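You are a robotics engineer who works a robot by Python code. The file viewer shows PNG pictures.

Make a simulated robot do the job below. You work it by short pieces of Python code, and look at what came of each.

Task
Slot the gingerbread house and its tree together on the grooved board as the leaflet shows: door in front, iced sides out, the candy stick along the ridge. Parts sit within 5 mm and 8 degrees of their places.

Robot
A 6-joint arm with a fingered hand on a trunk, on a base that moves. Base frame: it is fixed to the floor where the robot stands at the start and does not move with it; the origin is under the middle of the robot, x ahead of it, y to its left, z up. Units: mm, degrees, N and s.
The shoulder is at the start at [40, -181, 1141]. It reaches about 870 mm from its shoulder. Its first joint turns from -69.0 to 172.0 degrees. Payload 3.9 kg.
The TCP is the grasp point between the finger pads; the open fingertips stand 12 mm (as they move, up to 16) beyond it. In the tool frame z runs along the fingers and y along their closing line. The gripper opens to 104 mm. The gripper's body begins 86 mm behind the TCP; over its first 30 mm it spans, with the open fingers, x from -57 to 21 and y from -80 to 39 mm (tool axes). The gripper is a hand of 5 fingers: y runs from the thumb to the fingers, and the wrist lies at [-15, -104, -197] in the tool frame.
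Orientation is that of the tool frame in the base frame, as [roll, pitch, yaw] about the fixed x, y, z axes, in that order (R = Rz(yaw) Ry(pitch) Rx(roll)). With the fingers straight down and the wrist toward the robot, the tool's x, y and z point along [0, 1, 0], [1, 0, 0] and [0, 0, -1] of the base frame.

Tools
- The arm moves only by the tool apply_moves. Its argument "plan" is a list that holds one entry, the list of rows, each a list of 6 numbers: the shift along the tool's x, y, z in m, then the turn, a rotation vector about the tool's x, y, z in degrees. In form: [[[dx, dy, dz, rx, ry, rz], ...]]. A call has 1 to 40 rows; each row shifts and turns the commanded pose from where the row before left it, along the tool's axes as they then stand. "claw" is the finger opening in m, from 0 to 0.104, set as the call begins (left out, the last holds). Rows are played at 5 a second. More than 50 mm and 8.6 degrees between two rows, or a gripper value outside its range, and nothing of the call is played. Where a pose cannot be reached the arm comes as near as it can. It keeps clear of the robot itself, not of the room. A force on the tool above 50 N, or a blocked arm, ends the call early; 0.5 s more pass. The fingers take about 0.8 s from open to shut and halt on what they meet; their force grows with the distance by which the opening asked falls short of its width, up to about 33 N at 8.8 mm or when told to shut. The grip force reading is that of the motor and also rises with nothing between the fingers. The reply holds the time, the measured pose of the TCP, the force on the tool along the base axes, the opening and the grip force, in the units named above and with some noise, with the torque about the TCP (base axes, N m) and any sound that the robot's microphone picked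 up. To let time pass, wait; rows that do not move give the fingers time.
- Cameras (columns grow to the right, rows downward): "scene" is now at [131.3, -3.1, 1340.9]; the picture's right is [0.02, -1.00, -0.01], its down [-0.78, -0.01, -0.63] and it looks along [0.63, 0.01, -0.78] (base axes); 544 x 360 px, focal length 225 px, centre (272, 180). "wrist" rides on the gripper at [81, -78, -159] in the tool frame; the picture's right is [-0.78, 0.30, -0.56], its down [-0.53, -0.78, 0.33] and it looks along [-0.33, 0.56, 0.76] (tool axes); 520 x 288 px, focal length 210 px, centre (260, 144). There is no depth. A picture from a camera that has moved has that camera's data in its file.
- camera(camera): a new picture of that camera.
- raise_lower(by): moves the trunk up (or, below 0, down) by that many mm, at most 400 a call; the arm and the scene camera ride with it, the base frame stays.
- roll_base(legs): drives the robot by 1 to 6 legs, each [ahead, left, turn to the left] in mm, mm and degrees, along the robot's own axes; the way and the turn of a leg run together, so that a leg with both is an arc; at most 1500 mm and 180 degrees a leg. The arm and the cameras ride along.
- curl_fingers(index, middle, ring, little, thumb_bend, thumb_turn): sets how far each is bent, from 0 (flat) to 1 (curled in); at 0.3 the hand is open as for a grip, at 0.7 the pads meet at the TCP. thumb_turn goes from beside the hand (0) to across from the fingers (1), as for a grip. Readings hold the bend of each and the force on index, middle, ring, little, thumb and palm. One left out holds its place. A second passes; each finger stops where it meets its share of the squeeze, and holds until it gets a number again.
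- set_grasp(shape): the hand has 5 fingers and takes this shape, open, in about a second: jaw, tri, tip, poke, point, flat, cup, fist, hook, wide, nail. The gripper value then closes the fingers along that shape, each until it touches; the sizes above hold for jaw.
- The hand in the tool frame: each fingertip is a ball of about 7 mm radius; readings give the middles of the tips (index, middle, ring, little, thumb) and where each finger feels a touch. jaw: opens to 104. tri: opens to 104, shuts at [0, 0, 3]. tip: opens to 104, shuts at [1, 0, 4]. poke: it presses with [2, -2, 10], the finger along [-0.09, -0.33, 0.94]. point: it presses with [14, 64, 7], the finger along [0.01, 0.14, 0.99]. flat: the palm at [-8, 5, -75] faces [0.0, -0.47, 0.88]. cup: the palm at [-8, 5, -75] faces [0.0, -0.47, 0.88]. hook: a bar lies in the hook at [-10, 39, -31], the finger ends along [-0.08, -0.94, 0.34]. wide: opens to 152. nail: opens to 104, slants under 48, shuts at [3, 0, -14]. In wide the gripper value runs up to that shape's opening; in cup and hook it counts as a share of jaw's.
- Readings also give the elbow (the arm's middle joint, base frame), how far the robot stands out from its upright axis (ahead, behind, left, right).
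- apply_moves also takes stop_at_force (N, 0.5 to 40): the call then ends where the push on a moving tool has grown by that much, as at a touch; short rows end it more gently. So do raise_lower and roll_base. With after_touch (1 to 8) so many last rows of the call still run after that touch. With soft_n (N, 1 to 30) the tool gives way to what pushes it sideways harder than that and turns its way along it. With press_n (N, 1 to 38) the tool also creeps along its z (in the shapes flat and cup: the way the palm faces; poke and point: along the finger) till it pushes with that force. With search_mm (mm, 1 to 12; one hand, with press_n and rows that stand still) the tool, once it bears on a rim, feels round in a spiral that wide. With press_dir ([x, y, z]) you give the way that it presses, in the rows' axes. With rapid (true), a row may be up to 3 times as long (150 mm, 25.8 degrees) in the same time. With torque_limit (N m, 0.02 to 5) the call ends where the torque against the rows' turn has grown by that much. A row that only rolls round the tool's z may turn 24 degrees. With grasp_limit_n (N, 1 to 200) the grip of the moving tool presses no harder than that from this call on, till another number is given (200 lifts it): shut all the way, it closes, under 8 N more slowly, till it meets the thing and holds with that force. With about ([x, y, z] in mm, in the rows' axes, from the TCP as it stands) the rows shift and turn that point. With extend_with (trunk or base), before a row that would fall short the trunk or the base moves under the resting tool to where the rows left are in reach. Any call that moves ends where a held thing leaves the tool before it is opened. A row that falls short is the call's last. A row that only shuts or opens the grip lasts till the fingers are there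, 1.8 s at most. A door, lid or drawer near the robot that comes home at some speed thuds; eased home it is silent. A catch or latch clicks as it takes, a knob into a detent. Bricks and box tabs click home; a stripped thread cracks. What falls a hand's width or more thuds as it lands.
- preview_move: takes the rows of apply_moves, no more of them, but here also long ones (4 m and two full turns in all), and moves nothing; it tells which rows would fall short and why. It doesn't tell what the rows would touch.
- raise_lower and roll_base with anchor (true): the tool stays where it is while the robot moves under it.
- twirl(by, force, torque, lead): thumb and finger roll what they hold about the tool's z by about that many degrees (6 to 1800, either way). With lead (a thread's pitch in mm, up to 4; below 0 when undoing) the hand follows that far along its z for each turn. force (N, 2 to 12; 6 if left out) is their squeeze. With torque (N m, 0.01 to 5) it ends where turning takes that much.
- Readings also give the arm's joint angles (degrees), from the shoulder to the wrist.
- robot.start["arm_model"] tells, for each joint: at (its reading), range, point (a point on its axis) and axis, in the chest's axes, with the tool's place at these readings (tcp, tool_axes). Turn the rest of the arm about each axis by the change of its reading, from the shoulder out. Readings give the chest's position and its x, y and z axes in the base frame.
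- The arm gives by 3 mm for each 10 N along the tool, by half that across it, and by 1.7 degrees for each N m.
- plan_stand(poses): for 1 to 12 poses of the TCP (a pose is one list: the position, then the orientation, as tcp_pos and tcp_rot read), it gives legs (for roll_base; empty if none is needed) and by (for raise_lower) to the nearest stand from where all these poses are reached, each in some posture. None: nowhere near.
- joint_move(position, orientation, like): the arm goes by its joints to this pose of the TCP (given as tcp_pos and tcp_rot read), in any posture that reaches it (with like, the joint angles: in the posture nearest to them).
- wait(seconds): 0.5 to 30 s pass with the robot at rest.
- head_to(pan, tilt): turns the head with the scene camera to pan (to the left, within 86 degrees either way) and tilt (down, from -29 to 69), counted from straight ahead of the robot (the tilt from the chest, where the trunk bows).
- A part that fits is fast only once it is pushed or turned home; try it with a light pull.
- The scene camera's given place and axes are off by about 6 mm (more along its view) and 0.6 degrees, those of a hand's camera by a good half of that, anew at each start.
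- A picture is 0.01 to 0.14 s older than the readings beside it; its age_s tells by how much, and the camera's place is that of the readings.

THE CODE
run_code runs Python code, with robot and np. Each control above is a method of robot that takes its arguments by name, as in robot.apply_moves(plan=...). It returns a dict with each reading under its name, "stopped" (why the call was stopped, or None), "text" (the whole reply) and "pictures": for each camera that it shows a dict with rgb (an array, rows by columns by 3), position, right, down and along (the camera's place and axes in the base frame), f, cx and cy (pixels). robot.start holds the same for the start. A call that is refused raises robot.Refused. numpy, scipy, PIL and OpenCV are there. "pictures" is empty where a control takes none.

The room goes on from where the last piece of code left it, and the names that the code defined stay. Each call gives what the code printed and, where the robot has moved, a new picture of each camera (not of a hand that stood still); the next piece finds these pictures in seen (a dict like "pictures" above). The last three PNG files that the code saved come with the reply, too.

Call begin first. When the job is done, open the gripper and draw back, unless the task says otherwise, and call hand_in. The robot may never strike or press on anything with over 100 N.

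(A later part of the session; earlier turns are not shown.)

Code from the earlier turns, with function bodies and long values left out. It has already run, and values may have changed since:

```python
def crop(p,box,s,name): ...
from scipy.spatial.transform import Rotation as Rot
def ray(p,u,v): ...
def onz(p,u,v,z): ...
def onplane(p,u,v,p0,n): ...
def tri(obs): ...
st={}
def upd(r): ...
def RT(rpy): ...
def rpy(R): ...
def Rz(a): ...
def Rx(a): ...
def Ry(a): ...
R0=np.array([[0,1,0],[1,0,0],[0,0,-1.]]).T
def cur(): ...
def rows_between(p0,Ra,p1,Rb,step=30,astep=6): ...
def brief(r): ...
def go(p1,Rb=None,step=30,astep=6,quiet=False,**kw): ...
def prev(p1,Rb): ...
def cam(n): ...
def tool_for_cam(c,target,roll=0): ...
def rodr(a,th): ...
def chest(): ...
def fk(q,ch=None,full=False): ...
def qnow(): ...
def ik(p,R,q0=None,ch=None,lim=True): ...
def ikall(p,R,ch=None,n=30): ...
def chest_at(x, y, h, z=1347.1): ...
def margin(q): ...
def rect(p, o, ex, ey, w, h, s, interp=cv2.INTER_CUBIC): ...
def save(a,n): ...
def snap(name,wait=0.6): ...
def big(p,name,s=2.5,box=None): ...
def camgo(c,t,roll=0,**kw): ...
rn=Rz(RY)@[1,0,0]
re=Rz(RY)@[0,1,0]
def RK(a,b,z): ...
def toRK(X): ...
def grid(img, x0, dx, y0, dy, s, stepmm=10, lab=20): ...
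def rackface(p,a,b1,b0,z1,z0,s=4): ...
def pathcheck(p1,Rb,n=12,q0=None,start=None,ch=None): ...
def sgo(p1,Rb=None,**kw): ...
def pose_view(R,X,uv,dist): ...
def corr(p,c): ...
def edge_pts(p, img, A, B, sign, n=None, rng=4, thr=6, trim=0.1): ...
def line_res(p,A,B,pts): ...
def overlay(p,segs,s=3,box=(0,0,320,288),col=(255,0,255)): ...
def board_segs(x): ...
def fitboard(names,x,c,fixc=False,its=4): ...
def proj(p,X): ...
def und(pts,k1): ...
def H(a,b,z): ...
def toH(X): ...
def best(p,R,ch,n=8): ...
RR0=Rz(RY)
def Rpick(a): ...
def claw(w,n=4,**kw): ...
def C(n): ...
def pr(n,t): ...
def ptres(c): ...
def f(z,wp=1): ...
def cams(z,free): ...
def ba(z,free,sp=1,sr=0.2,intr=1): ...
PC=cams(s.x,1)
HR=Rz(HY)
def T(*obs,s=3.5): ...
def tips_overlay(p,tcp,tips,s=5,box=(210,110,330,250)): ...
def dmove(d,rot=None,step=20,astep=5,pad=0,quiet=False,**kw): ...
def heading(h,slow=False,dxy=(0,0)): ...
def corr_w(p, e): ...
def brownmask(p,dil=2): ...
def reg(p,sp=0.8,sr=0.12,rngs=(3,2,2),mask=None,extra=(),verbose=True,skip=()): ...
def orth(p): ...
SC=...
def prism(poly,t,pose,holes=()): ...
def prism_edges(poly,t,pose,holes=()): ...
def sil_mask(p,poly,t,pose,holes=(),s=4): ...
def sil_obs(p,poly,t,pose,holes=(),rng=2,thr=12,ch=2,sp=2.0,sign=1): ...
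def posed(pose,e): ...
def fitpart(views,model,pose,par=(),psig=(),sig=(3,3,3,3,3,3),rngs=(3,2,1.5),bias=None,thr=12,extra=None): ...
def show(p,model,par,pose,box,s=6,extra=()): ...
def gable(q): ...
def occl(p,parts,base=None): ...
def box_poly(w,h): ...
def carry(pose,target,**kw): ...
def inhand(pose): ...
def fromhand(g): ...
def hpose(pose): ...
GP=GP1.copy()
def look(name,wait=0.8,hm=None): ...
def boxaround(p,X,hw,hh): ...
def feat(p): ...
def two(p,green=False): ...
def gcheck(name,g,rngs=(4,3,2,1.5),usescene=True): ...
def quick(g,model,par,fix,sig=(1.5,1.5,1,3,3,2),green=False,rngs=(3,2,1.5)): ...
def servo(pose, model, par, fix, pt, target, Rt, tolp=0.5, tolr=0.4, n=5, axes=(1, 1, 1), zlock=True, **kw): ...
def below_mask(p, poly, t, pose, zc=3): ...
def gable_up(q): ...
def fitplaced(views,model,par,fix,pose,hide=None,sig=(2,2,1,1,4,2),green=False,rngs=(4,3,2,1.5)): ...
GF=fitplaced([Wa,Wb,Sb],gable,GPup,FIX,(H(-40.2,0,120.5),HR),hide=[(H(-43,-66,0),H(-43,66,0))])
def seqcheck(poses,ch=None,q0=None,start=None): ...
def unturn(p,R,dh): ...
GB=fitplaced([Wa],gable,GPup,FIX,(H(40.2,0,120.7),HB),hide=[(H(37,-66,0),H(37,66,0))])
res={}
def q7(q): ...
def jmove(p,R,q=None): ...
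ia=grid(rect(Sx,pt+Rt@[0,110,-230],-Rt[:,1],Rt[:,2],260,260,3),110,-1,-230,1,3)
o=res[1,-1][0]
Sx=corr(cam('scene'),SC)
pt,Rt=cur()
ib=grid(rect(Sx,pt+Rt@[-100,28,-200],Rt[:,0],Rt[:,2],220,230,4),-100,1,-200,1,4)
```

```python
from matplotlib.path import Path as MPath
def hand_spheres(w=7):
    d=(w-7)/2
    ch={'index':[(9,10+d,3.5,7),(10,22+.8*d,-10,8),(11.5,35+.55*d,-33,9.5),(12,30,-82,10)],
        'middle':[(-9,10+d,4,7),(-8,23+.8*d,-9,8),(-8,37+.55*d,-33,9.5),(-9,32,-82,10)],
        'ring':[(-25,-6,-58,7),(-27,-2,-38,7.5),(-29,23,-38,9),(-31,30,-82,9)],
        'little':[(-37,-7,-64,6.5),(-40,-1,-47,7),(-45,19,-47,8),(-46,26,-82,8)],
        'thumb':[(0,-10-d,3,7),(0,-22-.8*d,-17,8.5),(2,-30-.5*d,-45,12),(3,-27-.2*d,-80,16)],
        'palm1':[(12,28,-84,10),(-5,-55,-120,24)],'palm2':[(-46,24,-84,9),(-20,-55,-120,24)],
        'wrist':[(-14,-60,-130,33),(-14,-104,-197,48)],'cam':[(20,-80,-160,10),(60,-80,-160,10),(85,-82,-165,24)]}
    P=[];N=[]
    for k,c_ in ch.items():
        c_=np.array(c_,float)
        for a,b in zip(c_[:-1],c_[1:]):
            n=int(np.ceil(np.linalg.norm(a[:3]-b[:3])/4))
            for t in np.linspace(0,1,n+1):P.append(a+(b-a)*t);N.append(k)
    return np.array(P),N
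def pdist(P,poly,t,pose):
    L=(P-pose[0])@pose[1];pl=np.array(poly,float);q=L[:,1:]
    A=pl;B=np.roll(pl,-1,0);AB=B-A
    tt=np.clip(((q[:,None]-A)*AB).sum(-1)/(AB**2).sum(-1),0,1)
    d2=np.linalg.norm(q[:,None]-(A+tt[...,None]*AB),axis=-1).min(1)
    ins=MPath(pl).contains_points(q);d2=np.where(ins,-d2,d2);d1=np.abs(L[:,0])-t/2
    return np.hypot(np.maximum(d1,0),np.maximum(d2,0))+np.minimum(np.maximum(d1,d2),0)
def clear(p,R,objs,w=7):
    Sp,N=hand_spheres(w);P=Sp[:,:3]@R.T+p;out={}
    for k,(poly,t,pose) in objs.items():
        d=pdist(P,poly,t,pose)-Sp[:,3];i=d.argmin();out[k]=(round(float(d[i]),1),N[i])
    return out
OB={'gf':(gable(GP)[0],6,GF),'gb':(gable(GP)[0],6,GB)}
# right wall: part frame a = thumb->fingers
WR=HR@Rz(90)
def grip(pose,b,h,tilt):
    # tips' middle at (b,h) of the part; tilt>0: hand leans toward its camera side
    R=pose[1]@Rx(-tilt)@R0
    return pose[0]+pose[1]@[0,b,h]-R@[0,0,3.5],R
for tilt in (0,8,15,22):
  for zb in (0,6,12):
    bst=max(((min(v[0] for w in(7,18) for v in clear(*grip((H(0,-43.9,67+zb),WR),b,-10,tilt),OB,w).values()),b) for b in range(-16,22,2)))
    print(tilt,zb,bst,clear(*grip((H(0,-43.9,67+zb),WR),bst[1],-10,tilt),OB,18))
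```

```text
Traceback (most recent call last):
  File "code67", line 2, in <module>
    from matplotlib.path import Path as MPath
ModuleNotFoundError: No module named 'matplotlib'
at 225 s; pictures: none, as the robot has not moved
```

```python
def hand_spheres(w=7):
    d=(w-7)/2
    ch={'index':[(9,10+d,3.5,7),(10,22+.8*d,-10,8),(11.5,35+.55*d,-33,9.5),(12,30,-82,10)],
        'middle':[(-9,10+d,4,7),(-8,23+.8*d,-9,8),(-8,37+.55*d,-33,9.5),(-9,32,-82,10)],
        'ring':[(-25,-6,-58,7),(-27,-2,-38,7.5),(-29,23,-38,9),(-31,30,-82,9)],
        'little':[(-37,-7,-64,6.5),(-40,-1,-47,7),(-45,19,-47,8),(-46,26,-82,8)],
        'thumb':[(0,-10-d,3,7),(0,-22-.8*d,-17,8.5),(2,-30-.5*d,-45,12),(3,-27-.2*d,-80,16)],
        'palm1':[(12,28,-84,10),(-5,-55,-120,24)],'palm2':[(-46,24,-84,9),(-20,-55,-120,24)],
        'wrist':[(-14,-60,-130,33),(-14,-104,-197,48)],'cam':[(20,-80,-160,10),(60,-80,-160,10),(85,-82,-165,24)]}
    P=[];N=[]
    for k,c_ in ch.items():
        c_=np.array(c_,float)
        for a,b in zip(c_[:-1],c_[1:]):
            n=int(np.ceil(np.linalg.norm(a[:3]-b[:3])/4))
            for t in np.linspace(0,1,n+1):P.append(a+(b-a)*t);N.append(k)
    return np.array(P),N
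HS={}
def pdist(P,poly,t,pose):
    L=(P-pose[0])@pose[1];pl=np.array(poly,float);q=L[:,1:]
    A=pl;B=np.roll(pl,-1,0);AB=B-A
    tt=np.clip(((q[:,None]-A)*AB).sum(-1)/(AB**2).sum(-1),0,1)
    d2=np.linalg.norm(q[:,None]-(A+tt[...,None]*AB),axis=-1).min(1)
    cr=((A[:,1]>q[:,None,1])!=(B[:,1]>q[:,None,1]))&(q[:,None,0]<A[:,0]+AB[:,0]*(q[:,None,1]-A[:,1])/(AB[:,1]+1e-12))
    ins=cr.sum(1)%2==1;d2=np.where(ins,-d2,d2);d1=np.abs(L[:,0])-t/2
    return np.hypot(np.maximum(d1,0),np.maximum(d2,0))+np.minimum(np.maximum(d1,d2),0)
def clear(p,R,objs,w=7):
    if w not in HS: HS[w]=hand_spheres(w)
    Sp,N=HS[w];P=Sp[:,:3]@R.T+p;out={}
    for k,(poly,t,pose) in objs.items():
        d=pdist(P,poly,t,pose)-Sp[:,3];i=d.argmin();out[k]=(round(float(d[i]),1),N[i])
    return out
OB={'gf':(gable(GP)[0],6,GF),'gb':(gable(GP)[0],6,GB)}
WR=HR@Rz(90)
def grip(pose,b,h,tilt):
    # tips' middle at (b,h) of the part; tilt>0: hand leans toward its camera side
    R=pose[1]@Rx(-tilt)@R0
    return pose[0]+pose[1]@[0,b,h]-R@[0,0,3.5],R
for tilt in (0,8,15,22):
  for zb in (0,6,12):
    bst=max(((min(v[0] for w in(7,18) for v in clear(*grip((H(0,-43.9,67+zb),WR),b,-10,tilt),OB,w).values()),b) for b in range(-16,22,2)))
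    print(tilt,zb,bst,clear(*grip((H(0,-43.9,67+zb),WR),bst[1],-10,tilt),OB,18))
```

```text
0 0 (-0.3, 16) {'gf': (-0.3, 'index'), 'gb': (0.1, 'little')}
0 6 (-0.2, 16) {'gf': (-0.2, 'index'), 'gb': (0.7, 'little')}
0 12 (1.9, 14) {'gf': (1.9, 'index'), 'gb': (2.9, 'little')}
8 0 (-0.3, 8) {'gf': (-0.3, 'index'), 'gb': (0.1, 'little')}
8 6 (2.4, 6) {'gf': (2.5, 'index'), 'gb': (2.4, 'little')}
8 12 (6.9, 2) {'gf': (7.2, 'index'), 'gb': (6.9, 'little')}
15 0 (0.4, -2) {'gf': (2.0, 'index'), 'gb': (0.4, 'little')}
15 6 (5.2, -4) {'gf': (5.3, 'index'), 'gb': (5.2, 'little')}
15 12 (6.6, -4) {'gf': (6.6, 'index'), 'gb': (8.5, 'ring')}
22 0 (2.5, -12) {'gf': (3.3, 'index'), 'gb': (2.5, 'little')}
22 6 (5.2, -12) {'gf': (5.2, 'index'), 'gb': (5.4, 'ring')}
22 12 (7.2, -12) {'gf': (7.2, 'index'), 'gb': (7.3, 'ring')}
at 225 s; pictures: none, as the robot has not moved
```

```python
def wall(q):
    W,Hh,sc,sw,sd,t=q
    h=[(W,0),(W,-Hh),(sc+sw/2,-Hh),(sc+sw/2,-Hh+sd),(sc-sw/2,-Hh+sd),(sc-sw/2,-Hh)]
    h=[np.array(x,float) for x in h]
    return h+[x*[-1,1] for x in h[::-1]],t,()
def roof(q):
    W,Hh,hc,hw_,h0,h1,t=q
    hl=lambda c_:[(c_+hw_/2,-h0),(c_+hw_/2,-h1),(c_-hw_/2,-h1),(c_-hw_/2,-h0)]
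    return [(W,0),(W,-Hh),(-W,-Hh),(-W,0)],t,(hl(hc),hl(-hc))
for n in ('g1','g2','s1'): PC[n]=C(n)
save(np.vstack([rackface(PC['r4'],642.5,330,180,950,865,7),rackface(PC['r4'],692,330,180,975,875,7)]),'a.png')
WP=np.array([59.5,67,40,9,34,6.]);RFP=np.array([61,96,40,10.5,22.5,38.5,6.])
wallR=(RK(645.3,255.6,935.7),RR0);wallL=(RK(644.5,402,936.5),RR0)
roofR=(RK(694.8,255.7,963.8),RR0);roofL=(RK(694.3,402.7,964),RR0)
OR={'roofR':(roof(RFP)[0],8,roofR),'roofL':(roof(RFP)[0],8,roofL)}
for w in (7,14,18):
  for lean in (0,5,10):
    p,R=grip(wallR,-7,-10,18);R=Rot.from_rotvec(-lean*re,degrees=True).as_matrix()@R
    print(w,lean,clear(p,R,OR,w))
```

```text
7 0 {'roofR': (-1.0, 'middle'), 'roofL': (56.4, 'index')}
7 5 {'roofR': (2.3, 'middle'), 'roofL': (58.2, 'index')}
7 10 {'roofR': (6.3, 'middle'), 'roofL': (60.1, 'index')}
14 0 {'roofR': (-2.9, 'middle'), 'roofL': (56.3, 'index')}
14 5 {'roofR': (0.5, 'middle'), 'roofL': (58.0, 'index')}
14 10 {'roofR': (4.5, 'index'), 'roofL': (59.8, 'index')}
18 0 {'roofR': (-4.0, 'middle'), 'roofL': (56.2, 'index')}
18 5 {'roofR': (-0.6, 'middle'), 'roofL': (57.9, 'index')}
18 10 {'roofR': (3.4, 'index'), 'roofL': (59.7, 'index')}
at 225 s; pictures: a.png
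```

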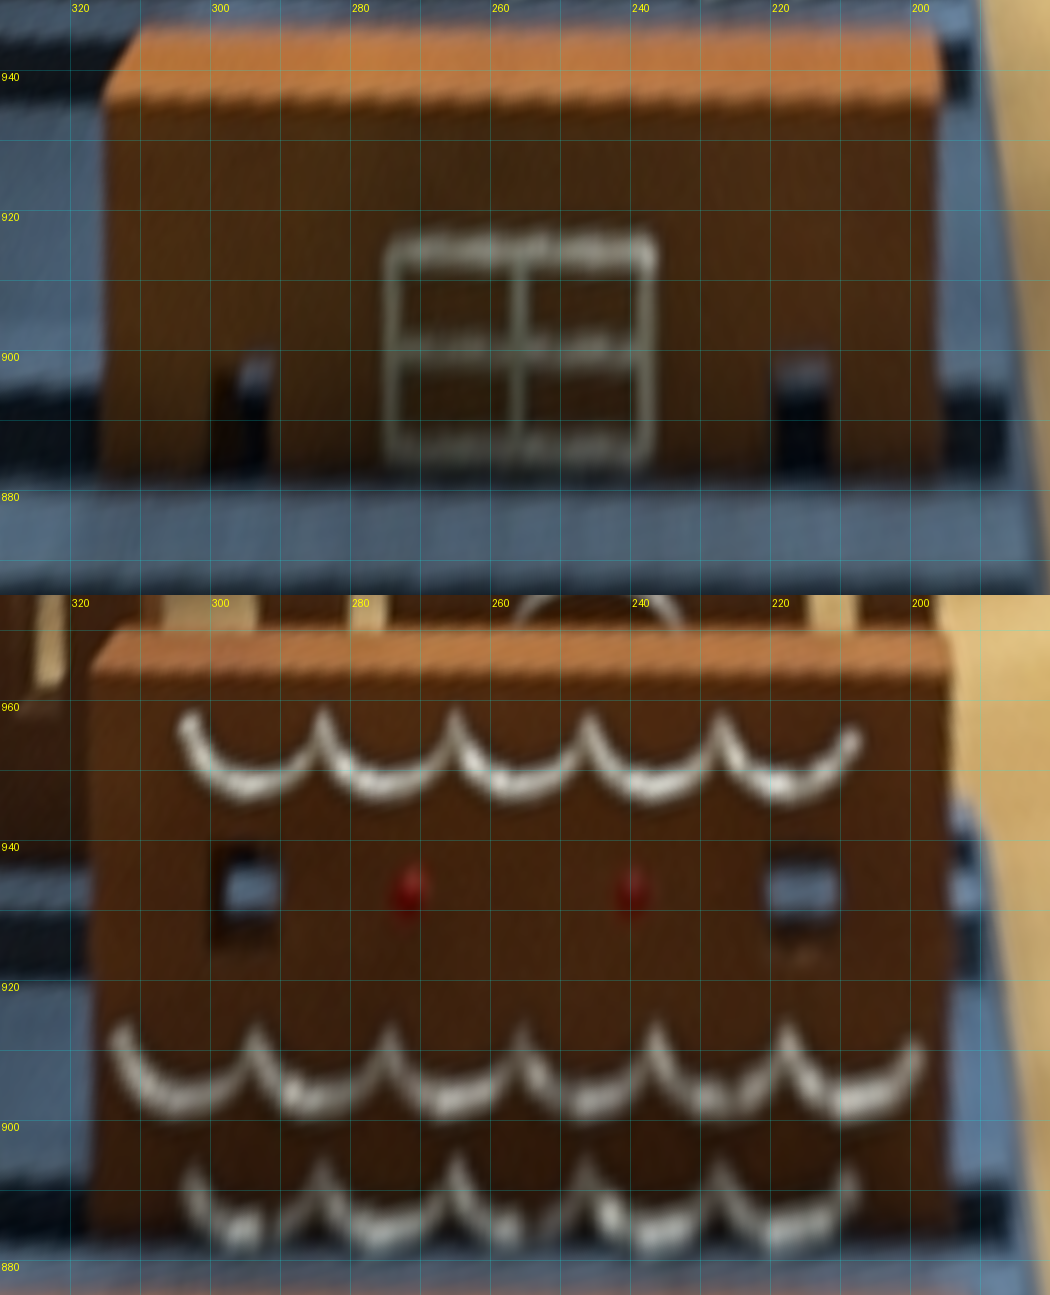

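```python
WP=np.array([60,67,40,9,30.5,6.]);RFP=np.array([61.5,95.3,40,10,24.5,40,6.])
def grip(pose,b,h,tilt,lean=0):
    R=pose[1]@Ry(-lean)@Rx(-tilt)@R0
    return pose[0]+pose[1]@[0,b,h]-R@[0,0,3.5],R
for nm,ps in (('pickR',wallR),('pickL',wallL)):
    p,R=grip(ps,-7,-10,18,10);print(nm,p,R[:,2],clear(p-2*rn,R,OR,16))
    for h in (40,50,60,70):print('  ',h,best(p,R,chest_at(192,80,h),3),best(p+[0,0,120],R,chest_at(192,80,h),3))
WL=HR@Rz(-90)
for nm,ps in (('placeR',(H(0,-43.9,67),WR)),('placeL',(H(0,43.9,67),WL))):
    for lean in (0,10):
        p,R=grip(ps,-7,-10,18,lean);print(nm,lean,p,clear(p,R,OB,16))
        for h in (0,10,20,30):print('  ',h,best(p,R,chest_at(192,80,h),3),best(p+[0,0,130],R,chest_at(192,80,h),3))
```

```text
pickR [678.45 133.1  928.98] [ 0.11 -0.33 -0.94] {'roofR': (6.5, 'index'), 'roofL': (60.5, 'index')}
   40 (8, array([  3., -15.,  97., -61., -80.,  44.])) (4, array([ 13., -19., 110., -65., -91.,  25.]))
   50 (18, array([ -1.,  -5., 104., -53., -89.,  49.])) (12, array([   9.,   -6.,  117.,  -57., -103.,   30.]))
   60 (16, array([ -9.,   7., 111., -44., -99.,  58.])) (1, array([-49., 136., 143.,  58., -84., 158.]))
   70 (7, array([ -20.,   21.,  118.,  -30., -108.,   74.])) (-2, array([ -40.,   91.,  146.,   40., -117.,  138.]))
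pickL [703.26 277.39 929.78] [ 0.11 -0.33 -0.94] {'roofR': (62.5, 'little'), 'roofL': (6.8, 'index')}
   40 (1, array([ 23., -22.,  66., -69., -81.,  58.])) (-3, array([ 29., -26.,  79., -71., -91.,  42.]))
   50 (10, array([ 20., -13.,  75., -62., -87.,  57.])) (8, array([ 27., -15.,  88., -64., -98.,  41.]))
   60 (20, array([ 15.,  -3.,  84., -53., -95.,  59.])) (8, array([  23.,   -3.,   96.,  -56., -107.,   43.]))
   70 (11, array([   8.,    8.,   92.,  -42., -104.,   64.])) (-3, array([  16.,   11.,  105.,  -45., -118.,   48.]))
placeR 0 [ 758.91 -162.79  942.55] {'gf': (3.4, 'index'), 'gb': (1.0, 'little')}
   0 (17, array([  39.,   15.,   66.,   53.,  -98., -104.])) (4, array([  45.,   18.,   80.,   59., -111.,  -88.]))
   10 (22, array([ 27.,  30.,  79.,  67., -93., -95.])) (12, array([  34.,   37.,   91.,   75., -103.,  -80.]))
   20 (37, array([ 10.,  50.,  87.,  84., -78., -89.])) (35, array([ 14.,  64.,  98.,  97., -80., -76.]))
   30 (45, array([-21.,  80.,  91., 119., -47., -97.])) (-99, None)
placeR 10 [ 759.01 -163.36  942.5 ] {'gf': (6.7, 'index'), 'gb': (4.9, 'little')}
   0 (17, array([  42.,   18.,   56.,   64.,  -98., -107.])) (7, array([  46.,   22.,   74.,   71., -108.,  -88.]))
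   10 (23, array([ 29.,  33.,  70.,  79., -92., -99.])) (17, array([ 33.,  40.,  85.,  87., -98., -82.]))
   20 (37, array([ 12.,  51.,  79.,  97., -78., -96.])) (38, array([ 13.,  66.,  91., 109., -77., -83.]))
   30 (34, array([ -15.,   75.,   81.,  130.,  -56., -108.])) (-99, None)
placeL 0 [731.83 -78.44 942.55] {'gf': (0.7, 'little'), 'gb': (3.3, 'index')}
   0 (5, array([  47.,  -18.,   36.,  -49., -103.,   86.])) (-2, array([  51.,  -19.,   52.,  -54., -117.,   71.]))
   10 (6, array([  40.,   -9.,   52.,  -44., -109.,   82.])) (-8, array([  46.,   -9.,   64.,  -51., -123.,   68.]))
   20 (-1, array([  33.,    1.,   64.,  -37., -116.,   82.])) (-15, array([  41.,    2.,   75.,  -44., -130.,   67.]))
   30 (-8, array([  25.,   13.,   76.,  -25., -123.,   86.])) (-14, array([-53., 161., 103., 126., -62., 134.]))
placeL 10 [731.73 -77.87 942.5 ] {'gf': (4.4, 'little'), 'gb': (6.7, 'index')}
   0 (4, array([  48.,  -19.,   28.,  -58., -101.,   93.])) (1, array([  50.,  -22.,   48.,  -64., -114.,   74.]))
   10 (8, array([  40.,  -11.,   45.,  -54., -107.,   87.])) (-4, array([  45.,  -12.,   61.,  -62., -119.,   70.]))
   20 (1, array([  33.,   -2.,   59.,  -48., -114.,   85.])) (-11, array([  40.,   -1.,   71.,  -56., -126.,   67.]))
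   30 (-6, array([  26.,    9.,   70.,  -38., -121.,   86.])) (-19, array([  33.,   12.,   82.,  -47., -134.,   68.]))
at 225 s; pictures: none, as the robot has not moved
```

```python
pW,RW=grip(wallR,-7,-10,18,10);pW=pW-2*rn
dh=50-st['robot x, y, heading'][2]
p1,R1=unturn(pW+[60,0,150],Rz(20)@RW,dh);print(p1)
way=[([720,-220,1220],Rz(70)@Rx(15)@Ry(-15)@R0),([750,-260,1130],Rz(20)@Ry(-15)@R0),(p1,R1)]
seqcheck(way)
for p,R in way: sgo(p,R,quiet=True,claw=0.016)
heading(50)
upd(robot.head_to(pan=-35,tilt=52))
sgo(pW-RW[:,2]*70,RW,step=15)
p=snap('w1a');p=C('w1a')
save(np.hstack([show(p,wall,WP,wallR,(100,100,300,288),4),show(p,roof,RFP,roofR,(100,100,300,288),4)]),'a.png')
```

```text
[ 625.32 -249.9  1078.98]
   [ 720 -220 1220] 3.9 [  51.61   45.51   77.88   96.12 -111.09  -33.3 ]
   [ 750 -260 1130] 8.8 [ 11.05  59.73 111.76  58.72 -59.59   7.85]
   [ 625.32 -249.9  1078.98] 13.1 [  11.17    8.2   122.66  -34.06 -101.92   18.84]
t 236.5 pos [733.9, 137.7, 1078.3] rot [169.1, 18.0, 96.9] F [-0.4, 0.4, -0.1] M [-0.01, -0.02, 0.01] w 16.7 gf 0.0 ff [0.1, 0.0, 0.0, 0.1, 0.0, 0.0] stop None
[191.6, 82.1, 50.5]
NOT MOVED [668.88 156.77 994.54] [169.5   17.72  76.7 ] (np.float64(13.3), array([  5.59,  -9.73, 108.94, -58.75, -95.33,  39.12])) would fall short: row 3 (row 3: the arm would meet the robot's body; short by 18.0 mm and 3.0 degrees; another posture of the arm reaches the last pose; with extend_with the robot looks for a place from which the rows are in reach)
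fingertips at the last pose, as now bent (base frame): [[687.0, 161.0, 990.0], [683.0, 145.0, 997.0], [651.0, 154.0, 1053.0], [647.0, 145.0, 1062.0], [654.0, 159.0, 989.0]]
Traceback (most recent call last):
  File "code71", line 10, in <module>
    sgo(pW-RW[:,2]*70,RW,step=15)
    ~~~^^^^^^^^^^^^^^^^^^^^^^^^^^
  File "code20", line 17, in sgo
    print('NOT MOVED',p1,rpy(Rb),pathcheck(p1,Rb),r['text']); raise RuntimeError('reach')
                                                              ^^^^^^^^^^^^^^^^^^^^^^^^^^^
RuntimeError: reach
at 238 s; pictures: scene, wrist
```

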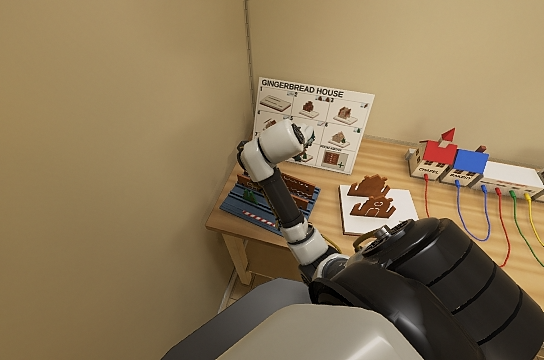

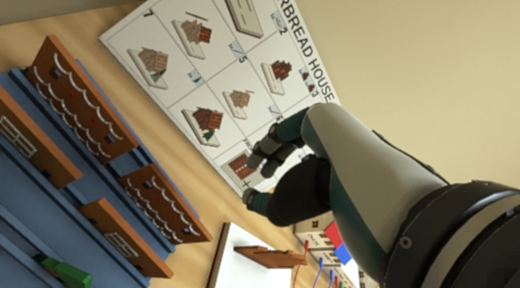

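```python
def score(q): return min(margin(q),q[1]+12,75-q[1])
def findstand(poses,xs=(70,110,150,190,220),ys=(80,),hs=range(-10,81,10),zs=(1347,),top=4,q0=(30,20,80,0,-80,0)):
    out=[]
    for x_ in xs:
      for y_ in ys:
        for h in hs:
          for z in zs:
            ch=chest_at(x_,y_,h,z);sc=999;qs=[];q=q0
            for p,R in poses:
                q,e=ik(np.array(p,float),R,q,ch,lim=False);sc=min(sc,score(q) if e<1 else -99);qs.append(q.round())
                if sc<-5:break
            out.append((round(sc),x_,y_,h,z,qs))
    out.sort(key=lambda t:-t[0])
    for o in out[:top]:print(o)
    return out
_=findstand([(pW,RW),(pW+[0,0,110],RW)],hs=range(40,81,5))
pW2,RW2=grip(wallL,-7,-10,18,10)
_=findstand([(pW2,RW2),(pW2+[0,0,110],RW2)],hs=range(40,81,5))
for tilt,b in ((18,-7),(10,4)):
    p,R=grip((H(0,43.9,67),WL),b,-10,tilt,10);print(clear(p,R,OB,16))
    _=findstand([(p,R),(p+[0,0,100],R)],xs=(150,190,220),ys=(80,130),hs=range(-20,31,10),q0=(40,0,50,-50,-100,80))
```

```text
(16, 70, 80, 45, 1347, [array([ 16.,   4.,  83., -43., -83.,  49.]), array([ 22.,   5.,  95., -42., -97.,  36.])])
(13, 70, 80, 50, 1347, [array([ 12.,  10.,  88., -38., -87.,  52.]), array([  18.,   13.,  100.,  -37., -102.,   40.])])
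(12, 110, 80, 45, 1347, [array([ 11.,   0.,  90., -47., -85.,  48.]), array([ 18.,   1., 102., -47., -98.,  34.])])
(12, 110, 80, 50, 1347, [array([  7.,   6.,  94., -42., -89.,  51.]), array([  15.,    8.,  106.,  -42., -103.,   37.])])
(17, 70, 80, 55, 1347, [array([ 31.,   5.,  59., -46., -84.,  61.]), array([ 36.,   5.,  73., -45., -96.,  47.])])
(15, 70, 80, 60, 1347, [array([ 27.,  10.,  65., -41., -87.,  61.]), array([  32.,   12.,   78.,  -40., -100.,   49.])])
(13, 110, 80, 55, 1347, [array([ 26.,   1.,  67., -49., -87.,  60.]), array([ 32.,   1.,  80., -49., -99.,  46.])])
(12, 110, 80, 60, 1347, [array([ 23.,   7.,  73., -44., -91.,  61.]), array([  28.,    8.,   85.,  -44., -103.,   47.])])
{'gf': (4.4, 'little'), 'gb': (6.7, 'index')}
(3, 150, 130, 10, 1347, [array([  49.,   -5.,   31.,  -49., -100.,   90.]), array([  50.,   -5.,   48.,  -53., -112.,   75.])])
(2, 150, 80, 10, 1347, [array([  53.,   -9.,   22.,  -49., -101.,   96.]), array([  52.,  -10.,   42.,  -54., -113.,   80.])])
(-1, 190, 130, 10, 1347, [array([  38.,   -6.,   50.,  -52., -106.,   83.]), array([  41.,   -7.,   62.,  -57., -116.,   69.])])
(-2, 190, 80, 10, 1347, [array([  41.,  -11.,   45.,  -54., -107.,   88.]), array([  44.,  -12.,   58.,  -60., -117.,   74.])])
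{'gf': (1.7, 'little'), 'gb': (3.8, 'index')}
(6, 150, 130, 10, 1347, [array([ 43.,  -5.,  41., -50., -97.,  90.]), array([  46.,   -6.,   55.,  -53., -108.,   77.])])
(4, 190, 130, 10, 1347, [array([  34.,   -7.,   57.,  -53., -102.,   85.]), array([  39.,   -7.,   68.,  -57., -111.,   72.])])
(2, 220, 130, 10, 1347, [array([  29.,   -8.,   66.,  -55., -104.,   82.]), array([  34.,   -8.,   77.,  -59., -113.,   69.])])
(1, 150, 80, 10, 1347, [array([ 47., -10.,  35., -52., -98.,  95.]), array([  48.,  -11.,   50.,  -56., -109.,   82.])])
at 238 s; pictures: none, as the robot has not moved
```

```python
def stand(x_,y_,h,slow=False,turnfirst=False):
    bx,by,bh=st['robot x, y, heading']
    d=Rz(-(h if turnfirst else bh))@[x_-bx,y_-by,0]
    legs=[]
    if np.hypot(*d[:2])>8:legs.append([float(d[0]),float(d[1]),0])
    if abs(h-bh)>1:legs.insert(0 if turnfirst else len(legs),[0,0,float(h-bh)])
    if not legs:return
    kw={'stop_at_force':15} if slow else {}
    r=upd(robot.roll_base(legs=legs,**kw));brief(r);print(r['robot x, y, heading']);return r
stand(85,75,48)
upd(robot.head_to(pan=-35,tilt=48))
sgo(pW-RW[:,2]*60,RW,step=15)
p=snap('w1a');p=C('w1a')
save(np.hstack([show(p,wall,WP,wallR,(100,100,300,288),4),show(p,roof,RFP,roofR,(100,100,300,288),4)]),'a.png')
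```

```text
t 239.9 pos [629.8, 110.0, 1078.2] rot [169.2, 17.8, 94.6] F [-0.8, -0.6, -0.1] M [-0.02, -0.04, 0.02] w 16.7 gf 0.1 ff [0.0, 0.1, 0.1, 0.0, 0.0, 0.1] stop None
[83.5, 73.1, 48.2]
t 243.4 pos [669.5, 154.0, 984.0] rot [169.5, 17.9, 76.7] F [0.2, 0.5, 0.2] M [0.01, 0.04, 0.02] w 16.7 gf 0.0 ff [0.1, 0.0, 0.0, 0.1, 0.0, 0.1] stop None
   > joints allow a turn about the tool's z of: [50.0, -130.0]
at 244 s; pictures: scene, wrist, a.png
```

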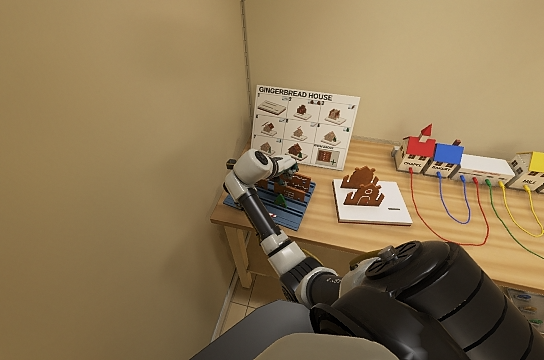

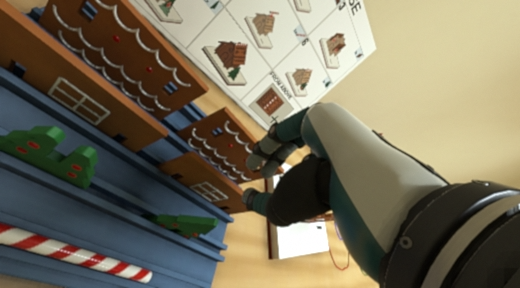

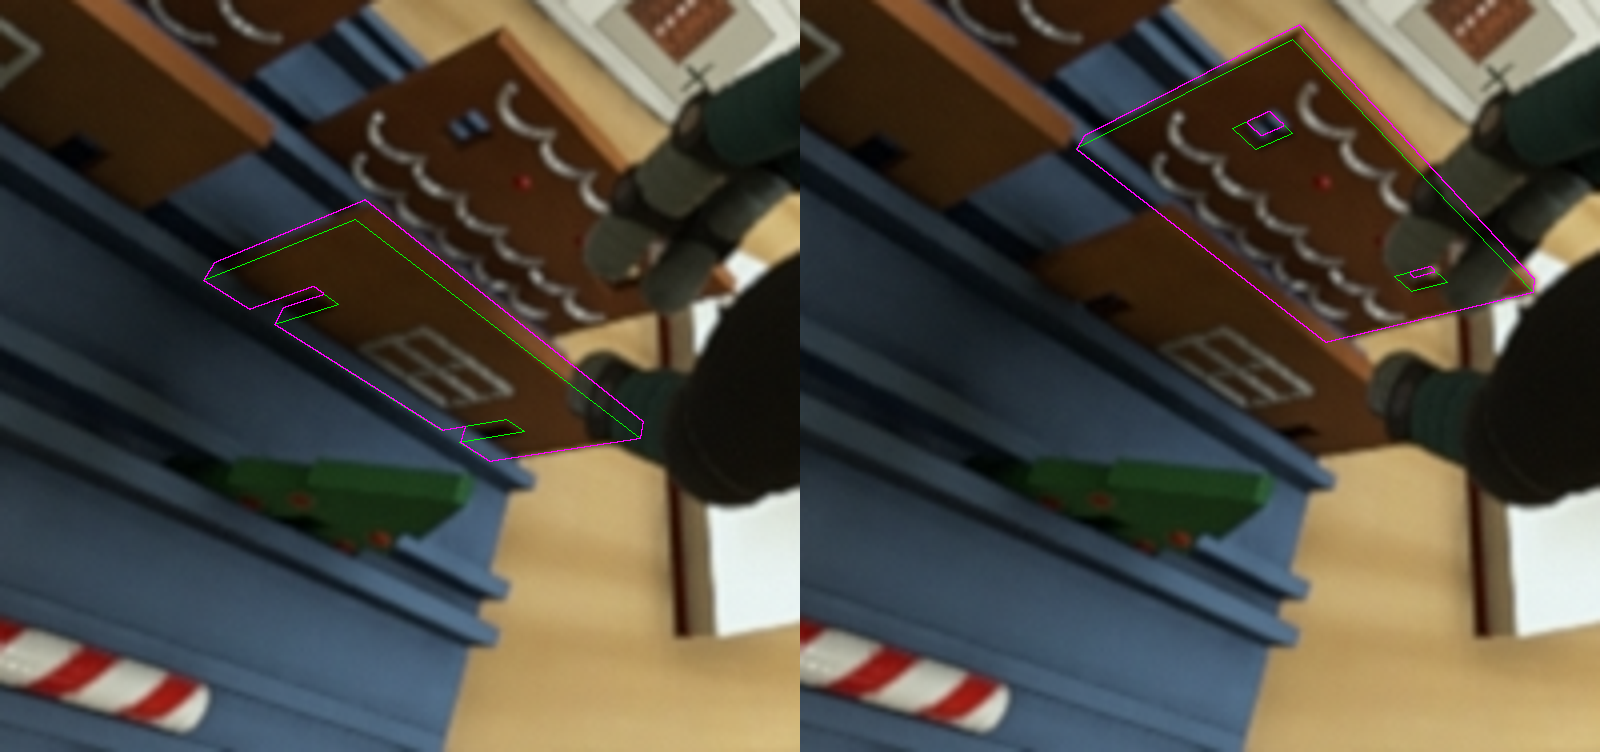

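```python
def tree(q):
    return [(4,0),(16,-33),(14,-33),(25,-55),(22,-55),(32,-79),(-32,-79),(-22,-55),(-25,-55),(-14,-33),(-16,-33),(-4,0)],6,()
OR['treeB']=(tree(0)[0],6,(RK(594.6,268.2,948),RR0))
print([clear(pW-RW[:,2]*s,RW,OR,16) for s in (0,10,20)])
r=go(pW-RW[:,2]*18,RW,step=6,stop_at_force=2.5)
p=snap('w1b');p=C('w1b')
save(np.hstack([show(p,wall,WP,wallR,(120,100,320,260),5),tips_overlay(p,p['tcp'],[st['fingertips'][i] for i in (0,1,4)],5,(210,100,330,260))]),'a.png')
print(toRK(cur()[0]),toRK(pW-RW[:,2]*18))
```

```text
[{'roofR': (6.5, 'index'), 'roofL': (60.5, 'index'), 'treeB': (2.4, 'thumb')}, {'roofR': (10.1, 'index'), 'roofL': (60.3, 'index'), 'treeB': (6.0, 'thumb')}, {'roofR': (15.2, 'index'), 'roofL': (60.1, 'index'), 'treeB': (9.5, 'thumb')}]
t 246.7 pos [676.9, 138.2, 946.2] rot [169.6, 17.9, 76.7] F [1.1, -0.4, 0.5] M [0.05, -0.02, 0.01] w 16.7 gf 0.1 ff [0.0, 0.1, 0.0, 0.0, 0.0, 0.1] stop None
   > joints allow a turn about the tool's z of: [60.0, -140.0]
[642.39 254.54 946.3 ] [639.75 255.24 945.84]
at 247 s; pictures: scene, wrist, a.png
```

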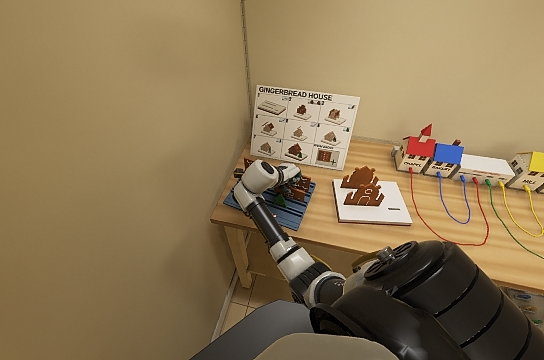

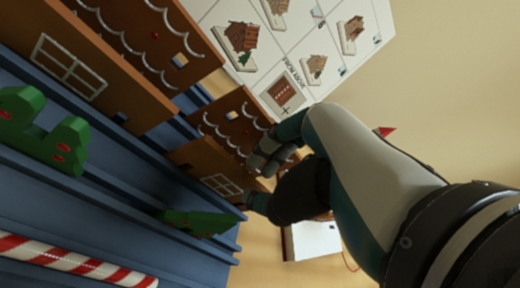

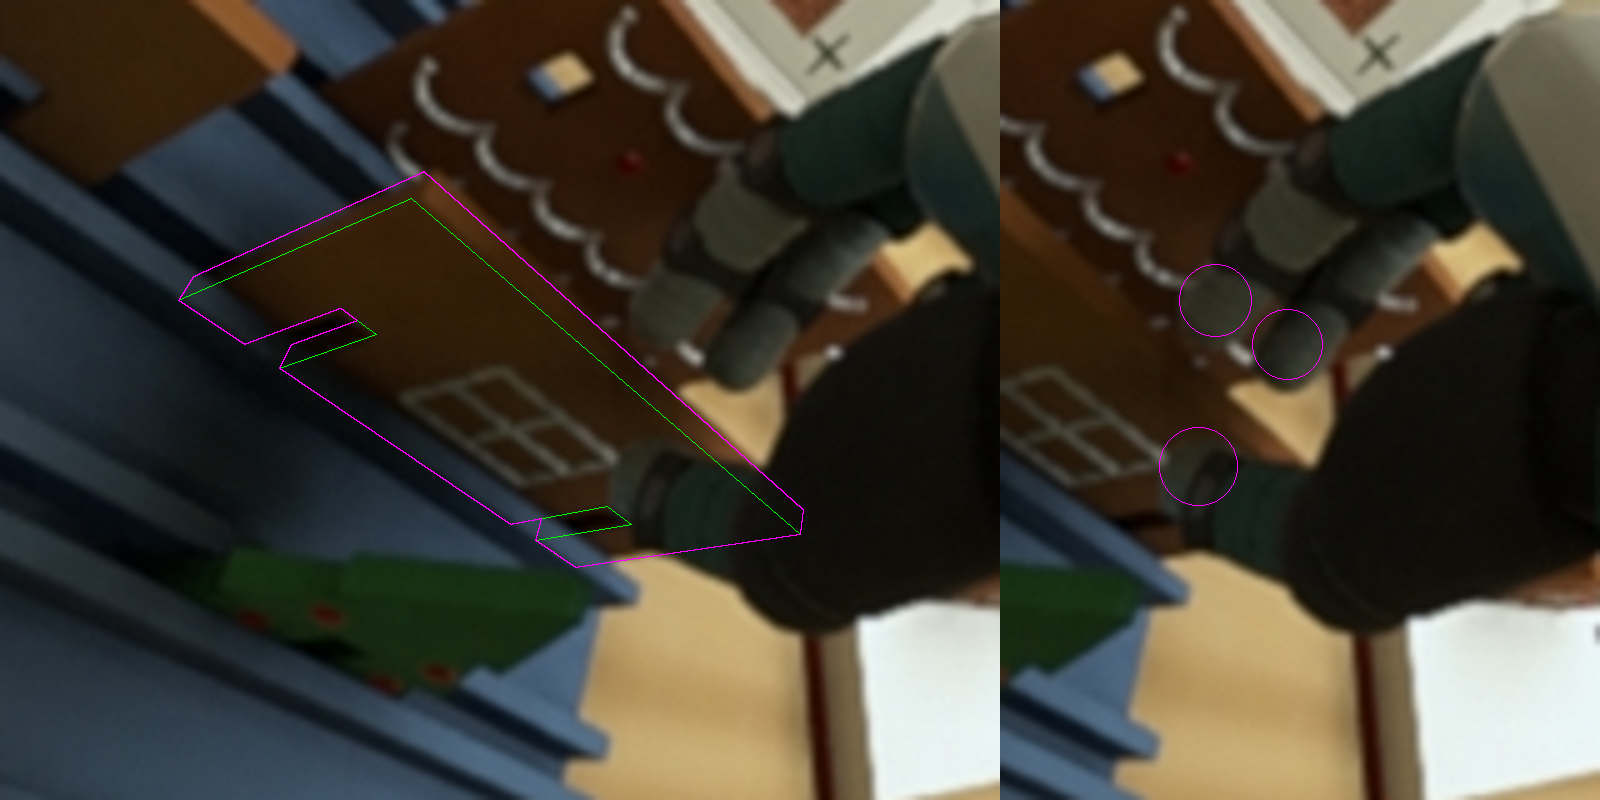

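```python
r=go(pW+rn*0.7,RW,step=3,stop_at_force=2.5)
print(toRK(cur()[0]),toRK(pW))
if not r['stopped']:
    r=claw(9,3);brief(r)
    r=claw(2,4);brief(r);print(r['fingertips'])
    big(snap('w1c'),'a.png',4,(100,90,340,288))
    gW=inhand(wallR)
```

```text
t 249.1 pos [676.3, 133.3, 929.1] rot [169.4, 17.2, 76.6] F [0.0, 0.5, 0.1] M [0.0, -0.01, 0.0] w 16.7 gf 0.1 ff [0.0, 0.1, 0.0, 0.0, 0.0, 0.0] stop None
   > joints allow a turn about the tool's z of: [70.0, -150.0]
[642.57 249.5  929.1 ] [642.72 249.68 928.98]
t 251.0 pos [676.2, 133.4, 929.5] rot [169.4, 17.2, 76.6] F [-0.8, 0.0, -0.7] M [-0.02, 0.0, 0.02] w 9.9 gf 1.8 ff [0.1, 0.3, 0.0, 0.0, 0.6, 0.1] stop None
   > mean force: [-0.02, -0.11, 0.27]
   > touch: [-, [-9.1, 5.0, 2.8], -, -, [0.8, -3.1, 2.8]]
   > joints allow a turn about the tool's z of: [70.0, -150.0]
t 252.2 pos [676.3, 133.2, 929.2] rot [169.4, 17.2, 76.6] F [-0.1, 0.3, -1.2] M [-0.01, 0.01, -0.05] w 4.6 gf 33.3 ff [16.8, 13.9, 0.1, 0.0, 30.6, 0.1] stop None
   > mean force: [0.07, -0.02, 0.02]
   > touch: [[9.7, 4.8, 3.7], [-10.0, 6.0, 2.6], -, -, [1.2, -2.4, 2.7]]
   > joints allow a turn about the tool's z of: [70.0, -150.0]
[[11.5, 9.2, 3.3], [-9.8, 10.4, 3.0], [-25.3, -4.6, -65.1], [-37.3, -6.6, -69.8], [0.0, -5.5, 1.3]]
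at 253 s; pictures: scene, wrist, a.png
```

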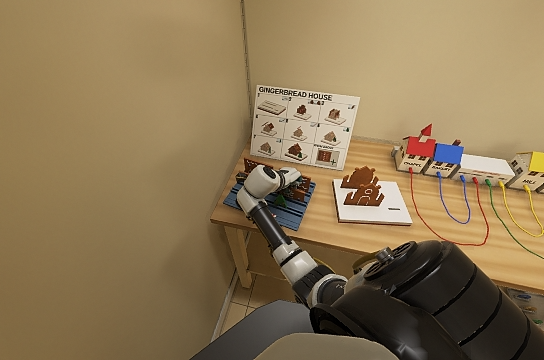

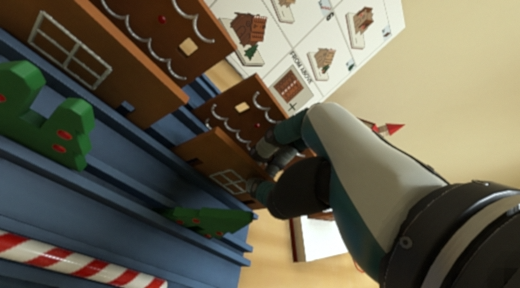

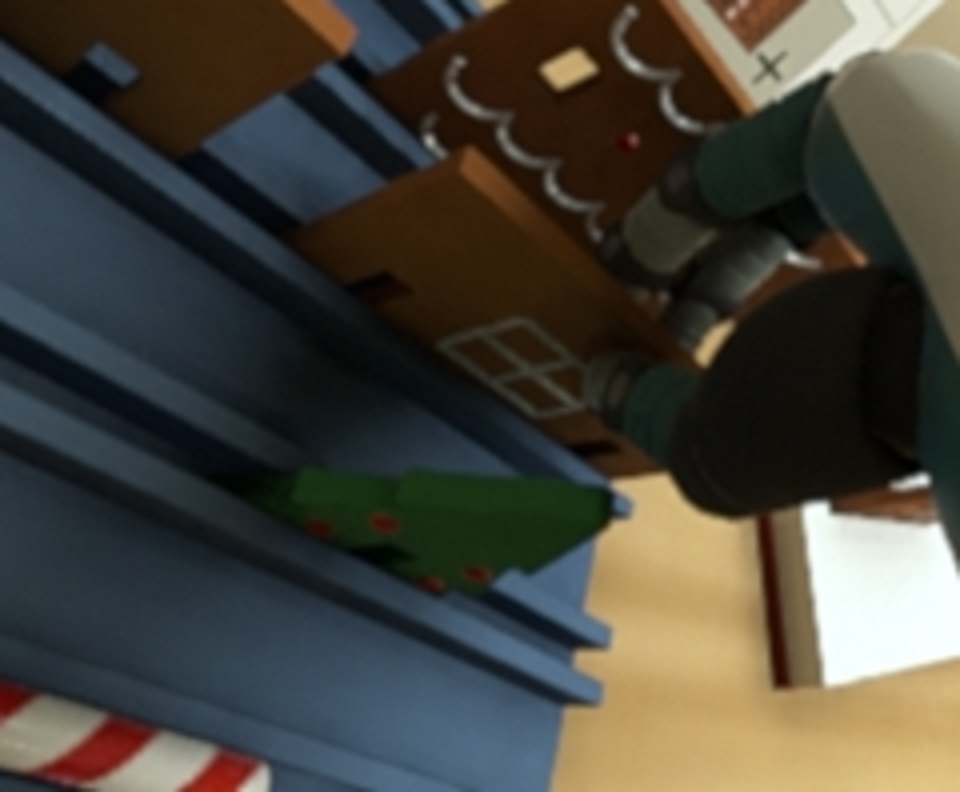

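```python
r=dmove([0,0,25],step=4,stop_at_force=6)
big(snap('w1d'),'a.png',4,(100,90,340,288))
if not r['stopped']:
    sgo(cur()[0]+[20,-10,130],step=15)
    big(snap('w1e'),'b.png',4,(100,90,340,288))
    print(st['joint angles'],st['fingertips'])
```

```text
t 254.6 pos [674.5, 132.6, 953.2] rot [169.4, 17.2, 76.6] F [0.4, -0.3, -0.5] M [0.03, 0.0, 0.03] w 5.4 gf 33.0 ff [16.2, 13.3, 0.0, 0.0, 29.5, 0.0] stop None
   > touch: [[5.3, 5.1, 3.2], [-11.2, 4.8, 1.5], -, -, [-0.5, -1.9, 1.9]]
   > joints allow a turn about the tool's z of: [60.0, -140.0]
t 257.5 pos [697.5, 122.8, 1084.3] rot [169.4, 17.2, 76.6] F [0.8, -0.1, -0.2] M [0.06, 0.02, 0.0] w 4.5 gf 33.6 ff [14.6, 15.0, 0.0, 0.1, 29.3, 0.0] stop None
   > touch: [[6.4, 5.3, 3.5], [-7.1, 5.3, 2.7], -, -, [0.8, -1.5, 2.5]]
   > joints allow a turn about the tool's z of: [40.0, -110.0]
[25.2, 11.0, 0.0, 100.6, -39.0, -104.8, 32.9] [[5.9, 8.9, 3.6], [-10.5, 8.9, 2.6], [-25.3, -3.9, -65.3], [-37.3, -6.6, -69.8], [-0.5, -6.7, 2.3]]
at 258 s; pictures: scene, wrist, a.png, b.png
```

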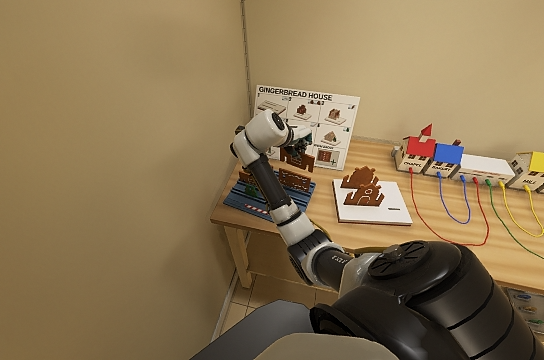

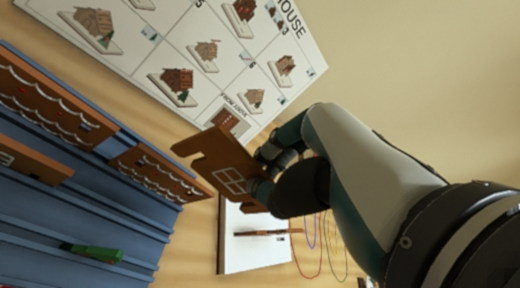

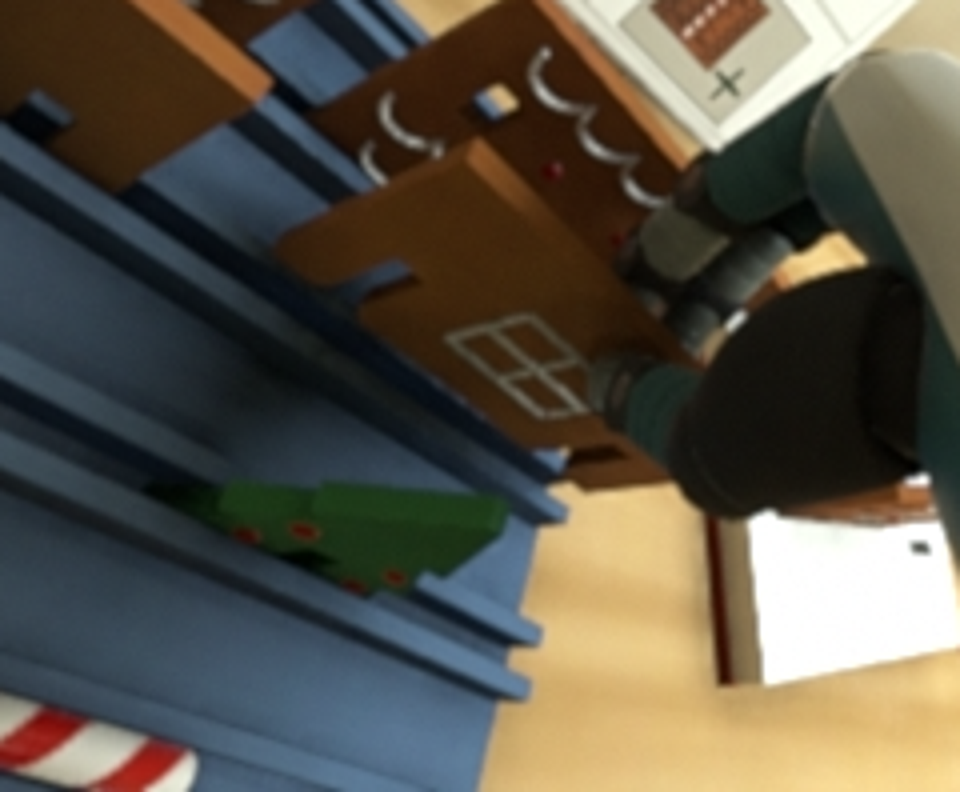

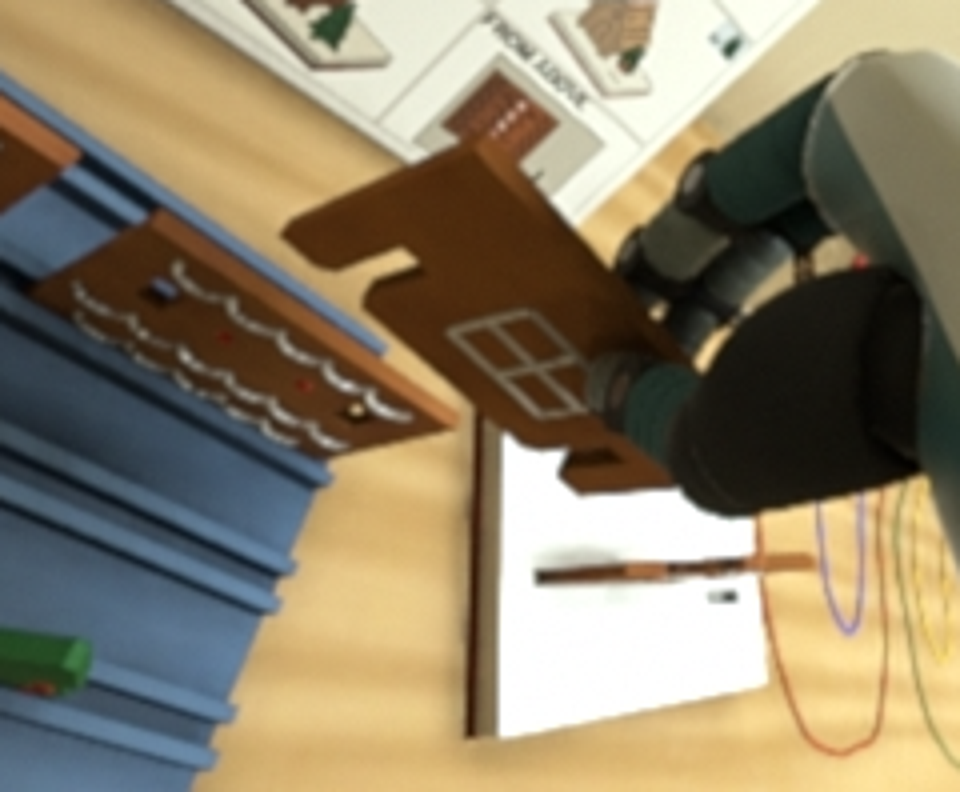

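```python
dmove([10,0,15],quiet=True)
stand(170,80,12,slow=True,turnfirst=True)
upd(robot.head_to(pan=-25,tilt=50))
p0,Ra=cur()
tgt=(H(0,-50,67+135),WR);cp_=fromhand(gW);D=tgt[1]@cp_[1].T;pT=tgt[0]+D@(p0-cp_[0]);RTg=D@Ra
print(rpy(D))
way=[([740,-240,1098],Rz(50)@Ra),([755,-220,1095],Rz(100)@Ra),(pT,RTg)]
seqcheck(way)
```

```text
t 266.4 pos [702.7, -247.9, 1098.9] rot [169.5, 17.2, 40.3] F [0.0, 0.3, -0.7] M [0.0, 0.03, -0.01] w 4.4 gf 33.4 ff [15.0, 14.8, 0.0, 0.0, 29.7, 0.0] stop None
   > touch: [[5.0, 4.7, 3.4], [-9.0, 5.8, 3.4], -, -, [-2.7, -1.7, 2.2]]
[173.3, 75.7, 11.9]
[ -0.07  -0.06 146.52]
   [ 740 -240 1098] 11.5 [ 15.13  33.32 114.3    8.91 -84.6   11.23]
   [ 755 -220 1095] 28.4 [ 12.05  57.56 106.61  69.13 -61.18 -31.78]
   [ 760.64 -171.45 1077.73] 14.6 [  38.68   40.21   76.64   84.77 -100.44  -84.7 ]
at 268 s; pictures: scene, wrist
```

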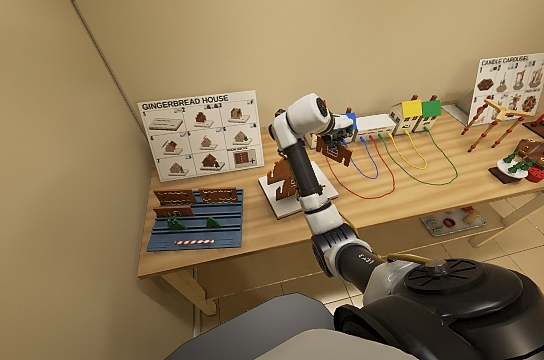

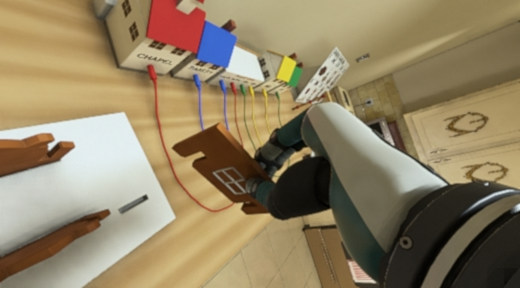

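```python
def wall(q):
    W,Hh,sc,sw,sd,t,cw,chh=q
    h=[(W,0),(W,-Hh),(sc+sw/2+cw,-Hh),(sc+sw/2,-Hh+chh),(sc+sw/2,-Hh+sd),(sc-sw/2,-Hh+sd),(sc-sw/2,-Hh+chh),(sc-sw/2-cw,-Hh)]
    h=[np.array(x,float) for x in h]
    return h+[x*[-1,1] for x in h[::-1]],t,()
WP=np.array([60,67,40,9,30.5,6.,4,7])
for p,R in way[:2]: sgo(p,R,step=12,astep=3,quiet=True)
sgo(pT+HR@[0,-50,0],RTg,step=12,astep=3,quiet=True)
dmove([0,0,-85],step=12)
Wc,Sc=look('w1f')
ps=fromhand(gW);print(hpose(ps))
save(show(Wc,wall,WP,ps,(130,100,310,250),6),'a.png');save(show(Sc,wall,WP,ps,boxaround(Sc,H(0,-60,70),45,35),10),'b.png')
```

```text
t 281.9 pos [769.8, -221.6, 991.7] rot [169.4, 17.2, -173.5] F [-0.1, -0.3, 0.7] M [0.02, 0.01, 0.02] w 3.7 gf 32.7 ff [9.9, 15.1, 0.0, 0.1, 25.1, 0.0] stop None
   > touch: [[9.2, 4.3, 3.3], [-9.1, 5.6, 3.5], -, -, [-0.1, -2.1, 1.7]]
   > joints allow a turn about the tool's z of: [220.0, -40.0]
reg 134 0.12 [-0.87 -0.97 -0.32  0.   -0.02  0.  ]
reg 15 0.06 [ 0.04  0.01  0.04 -0.   -0.01  0.01]
(array([   0.22, -100.95,  115.87]), array([ 0.  ,  0.  , 89.71]))
at 283 s; pictures: scene, wrist, a.png, b.png
```

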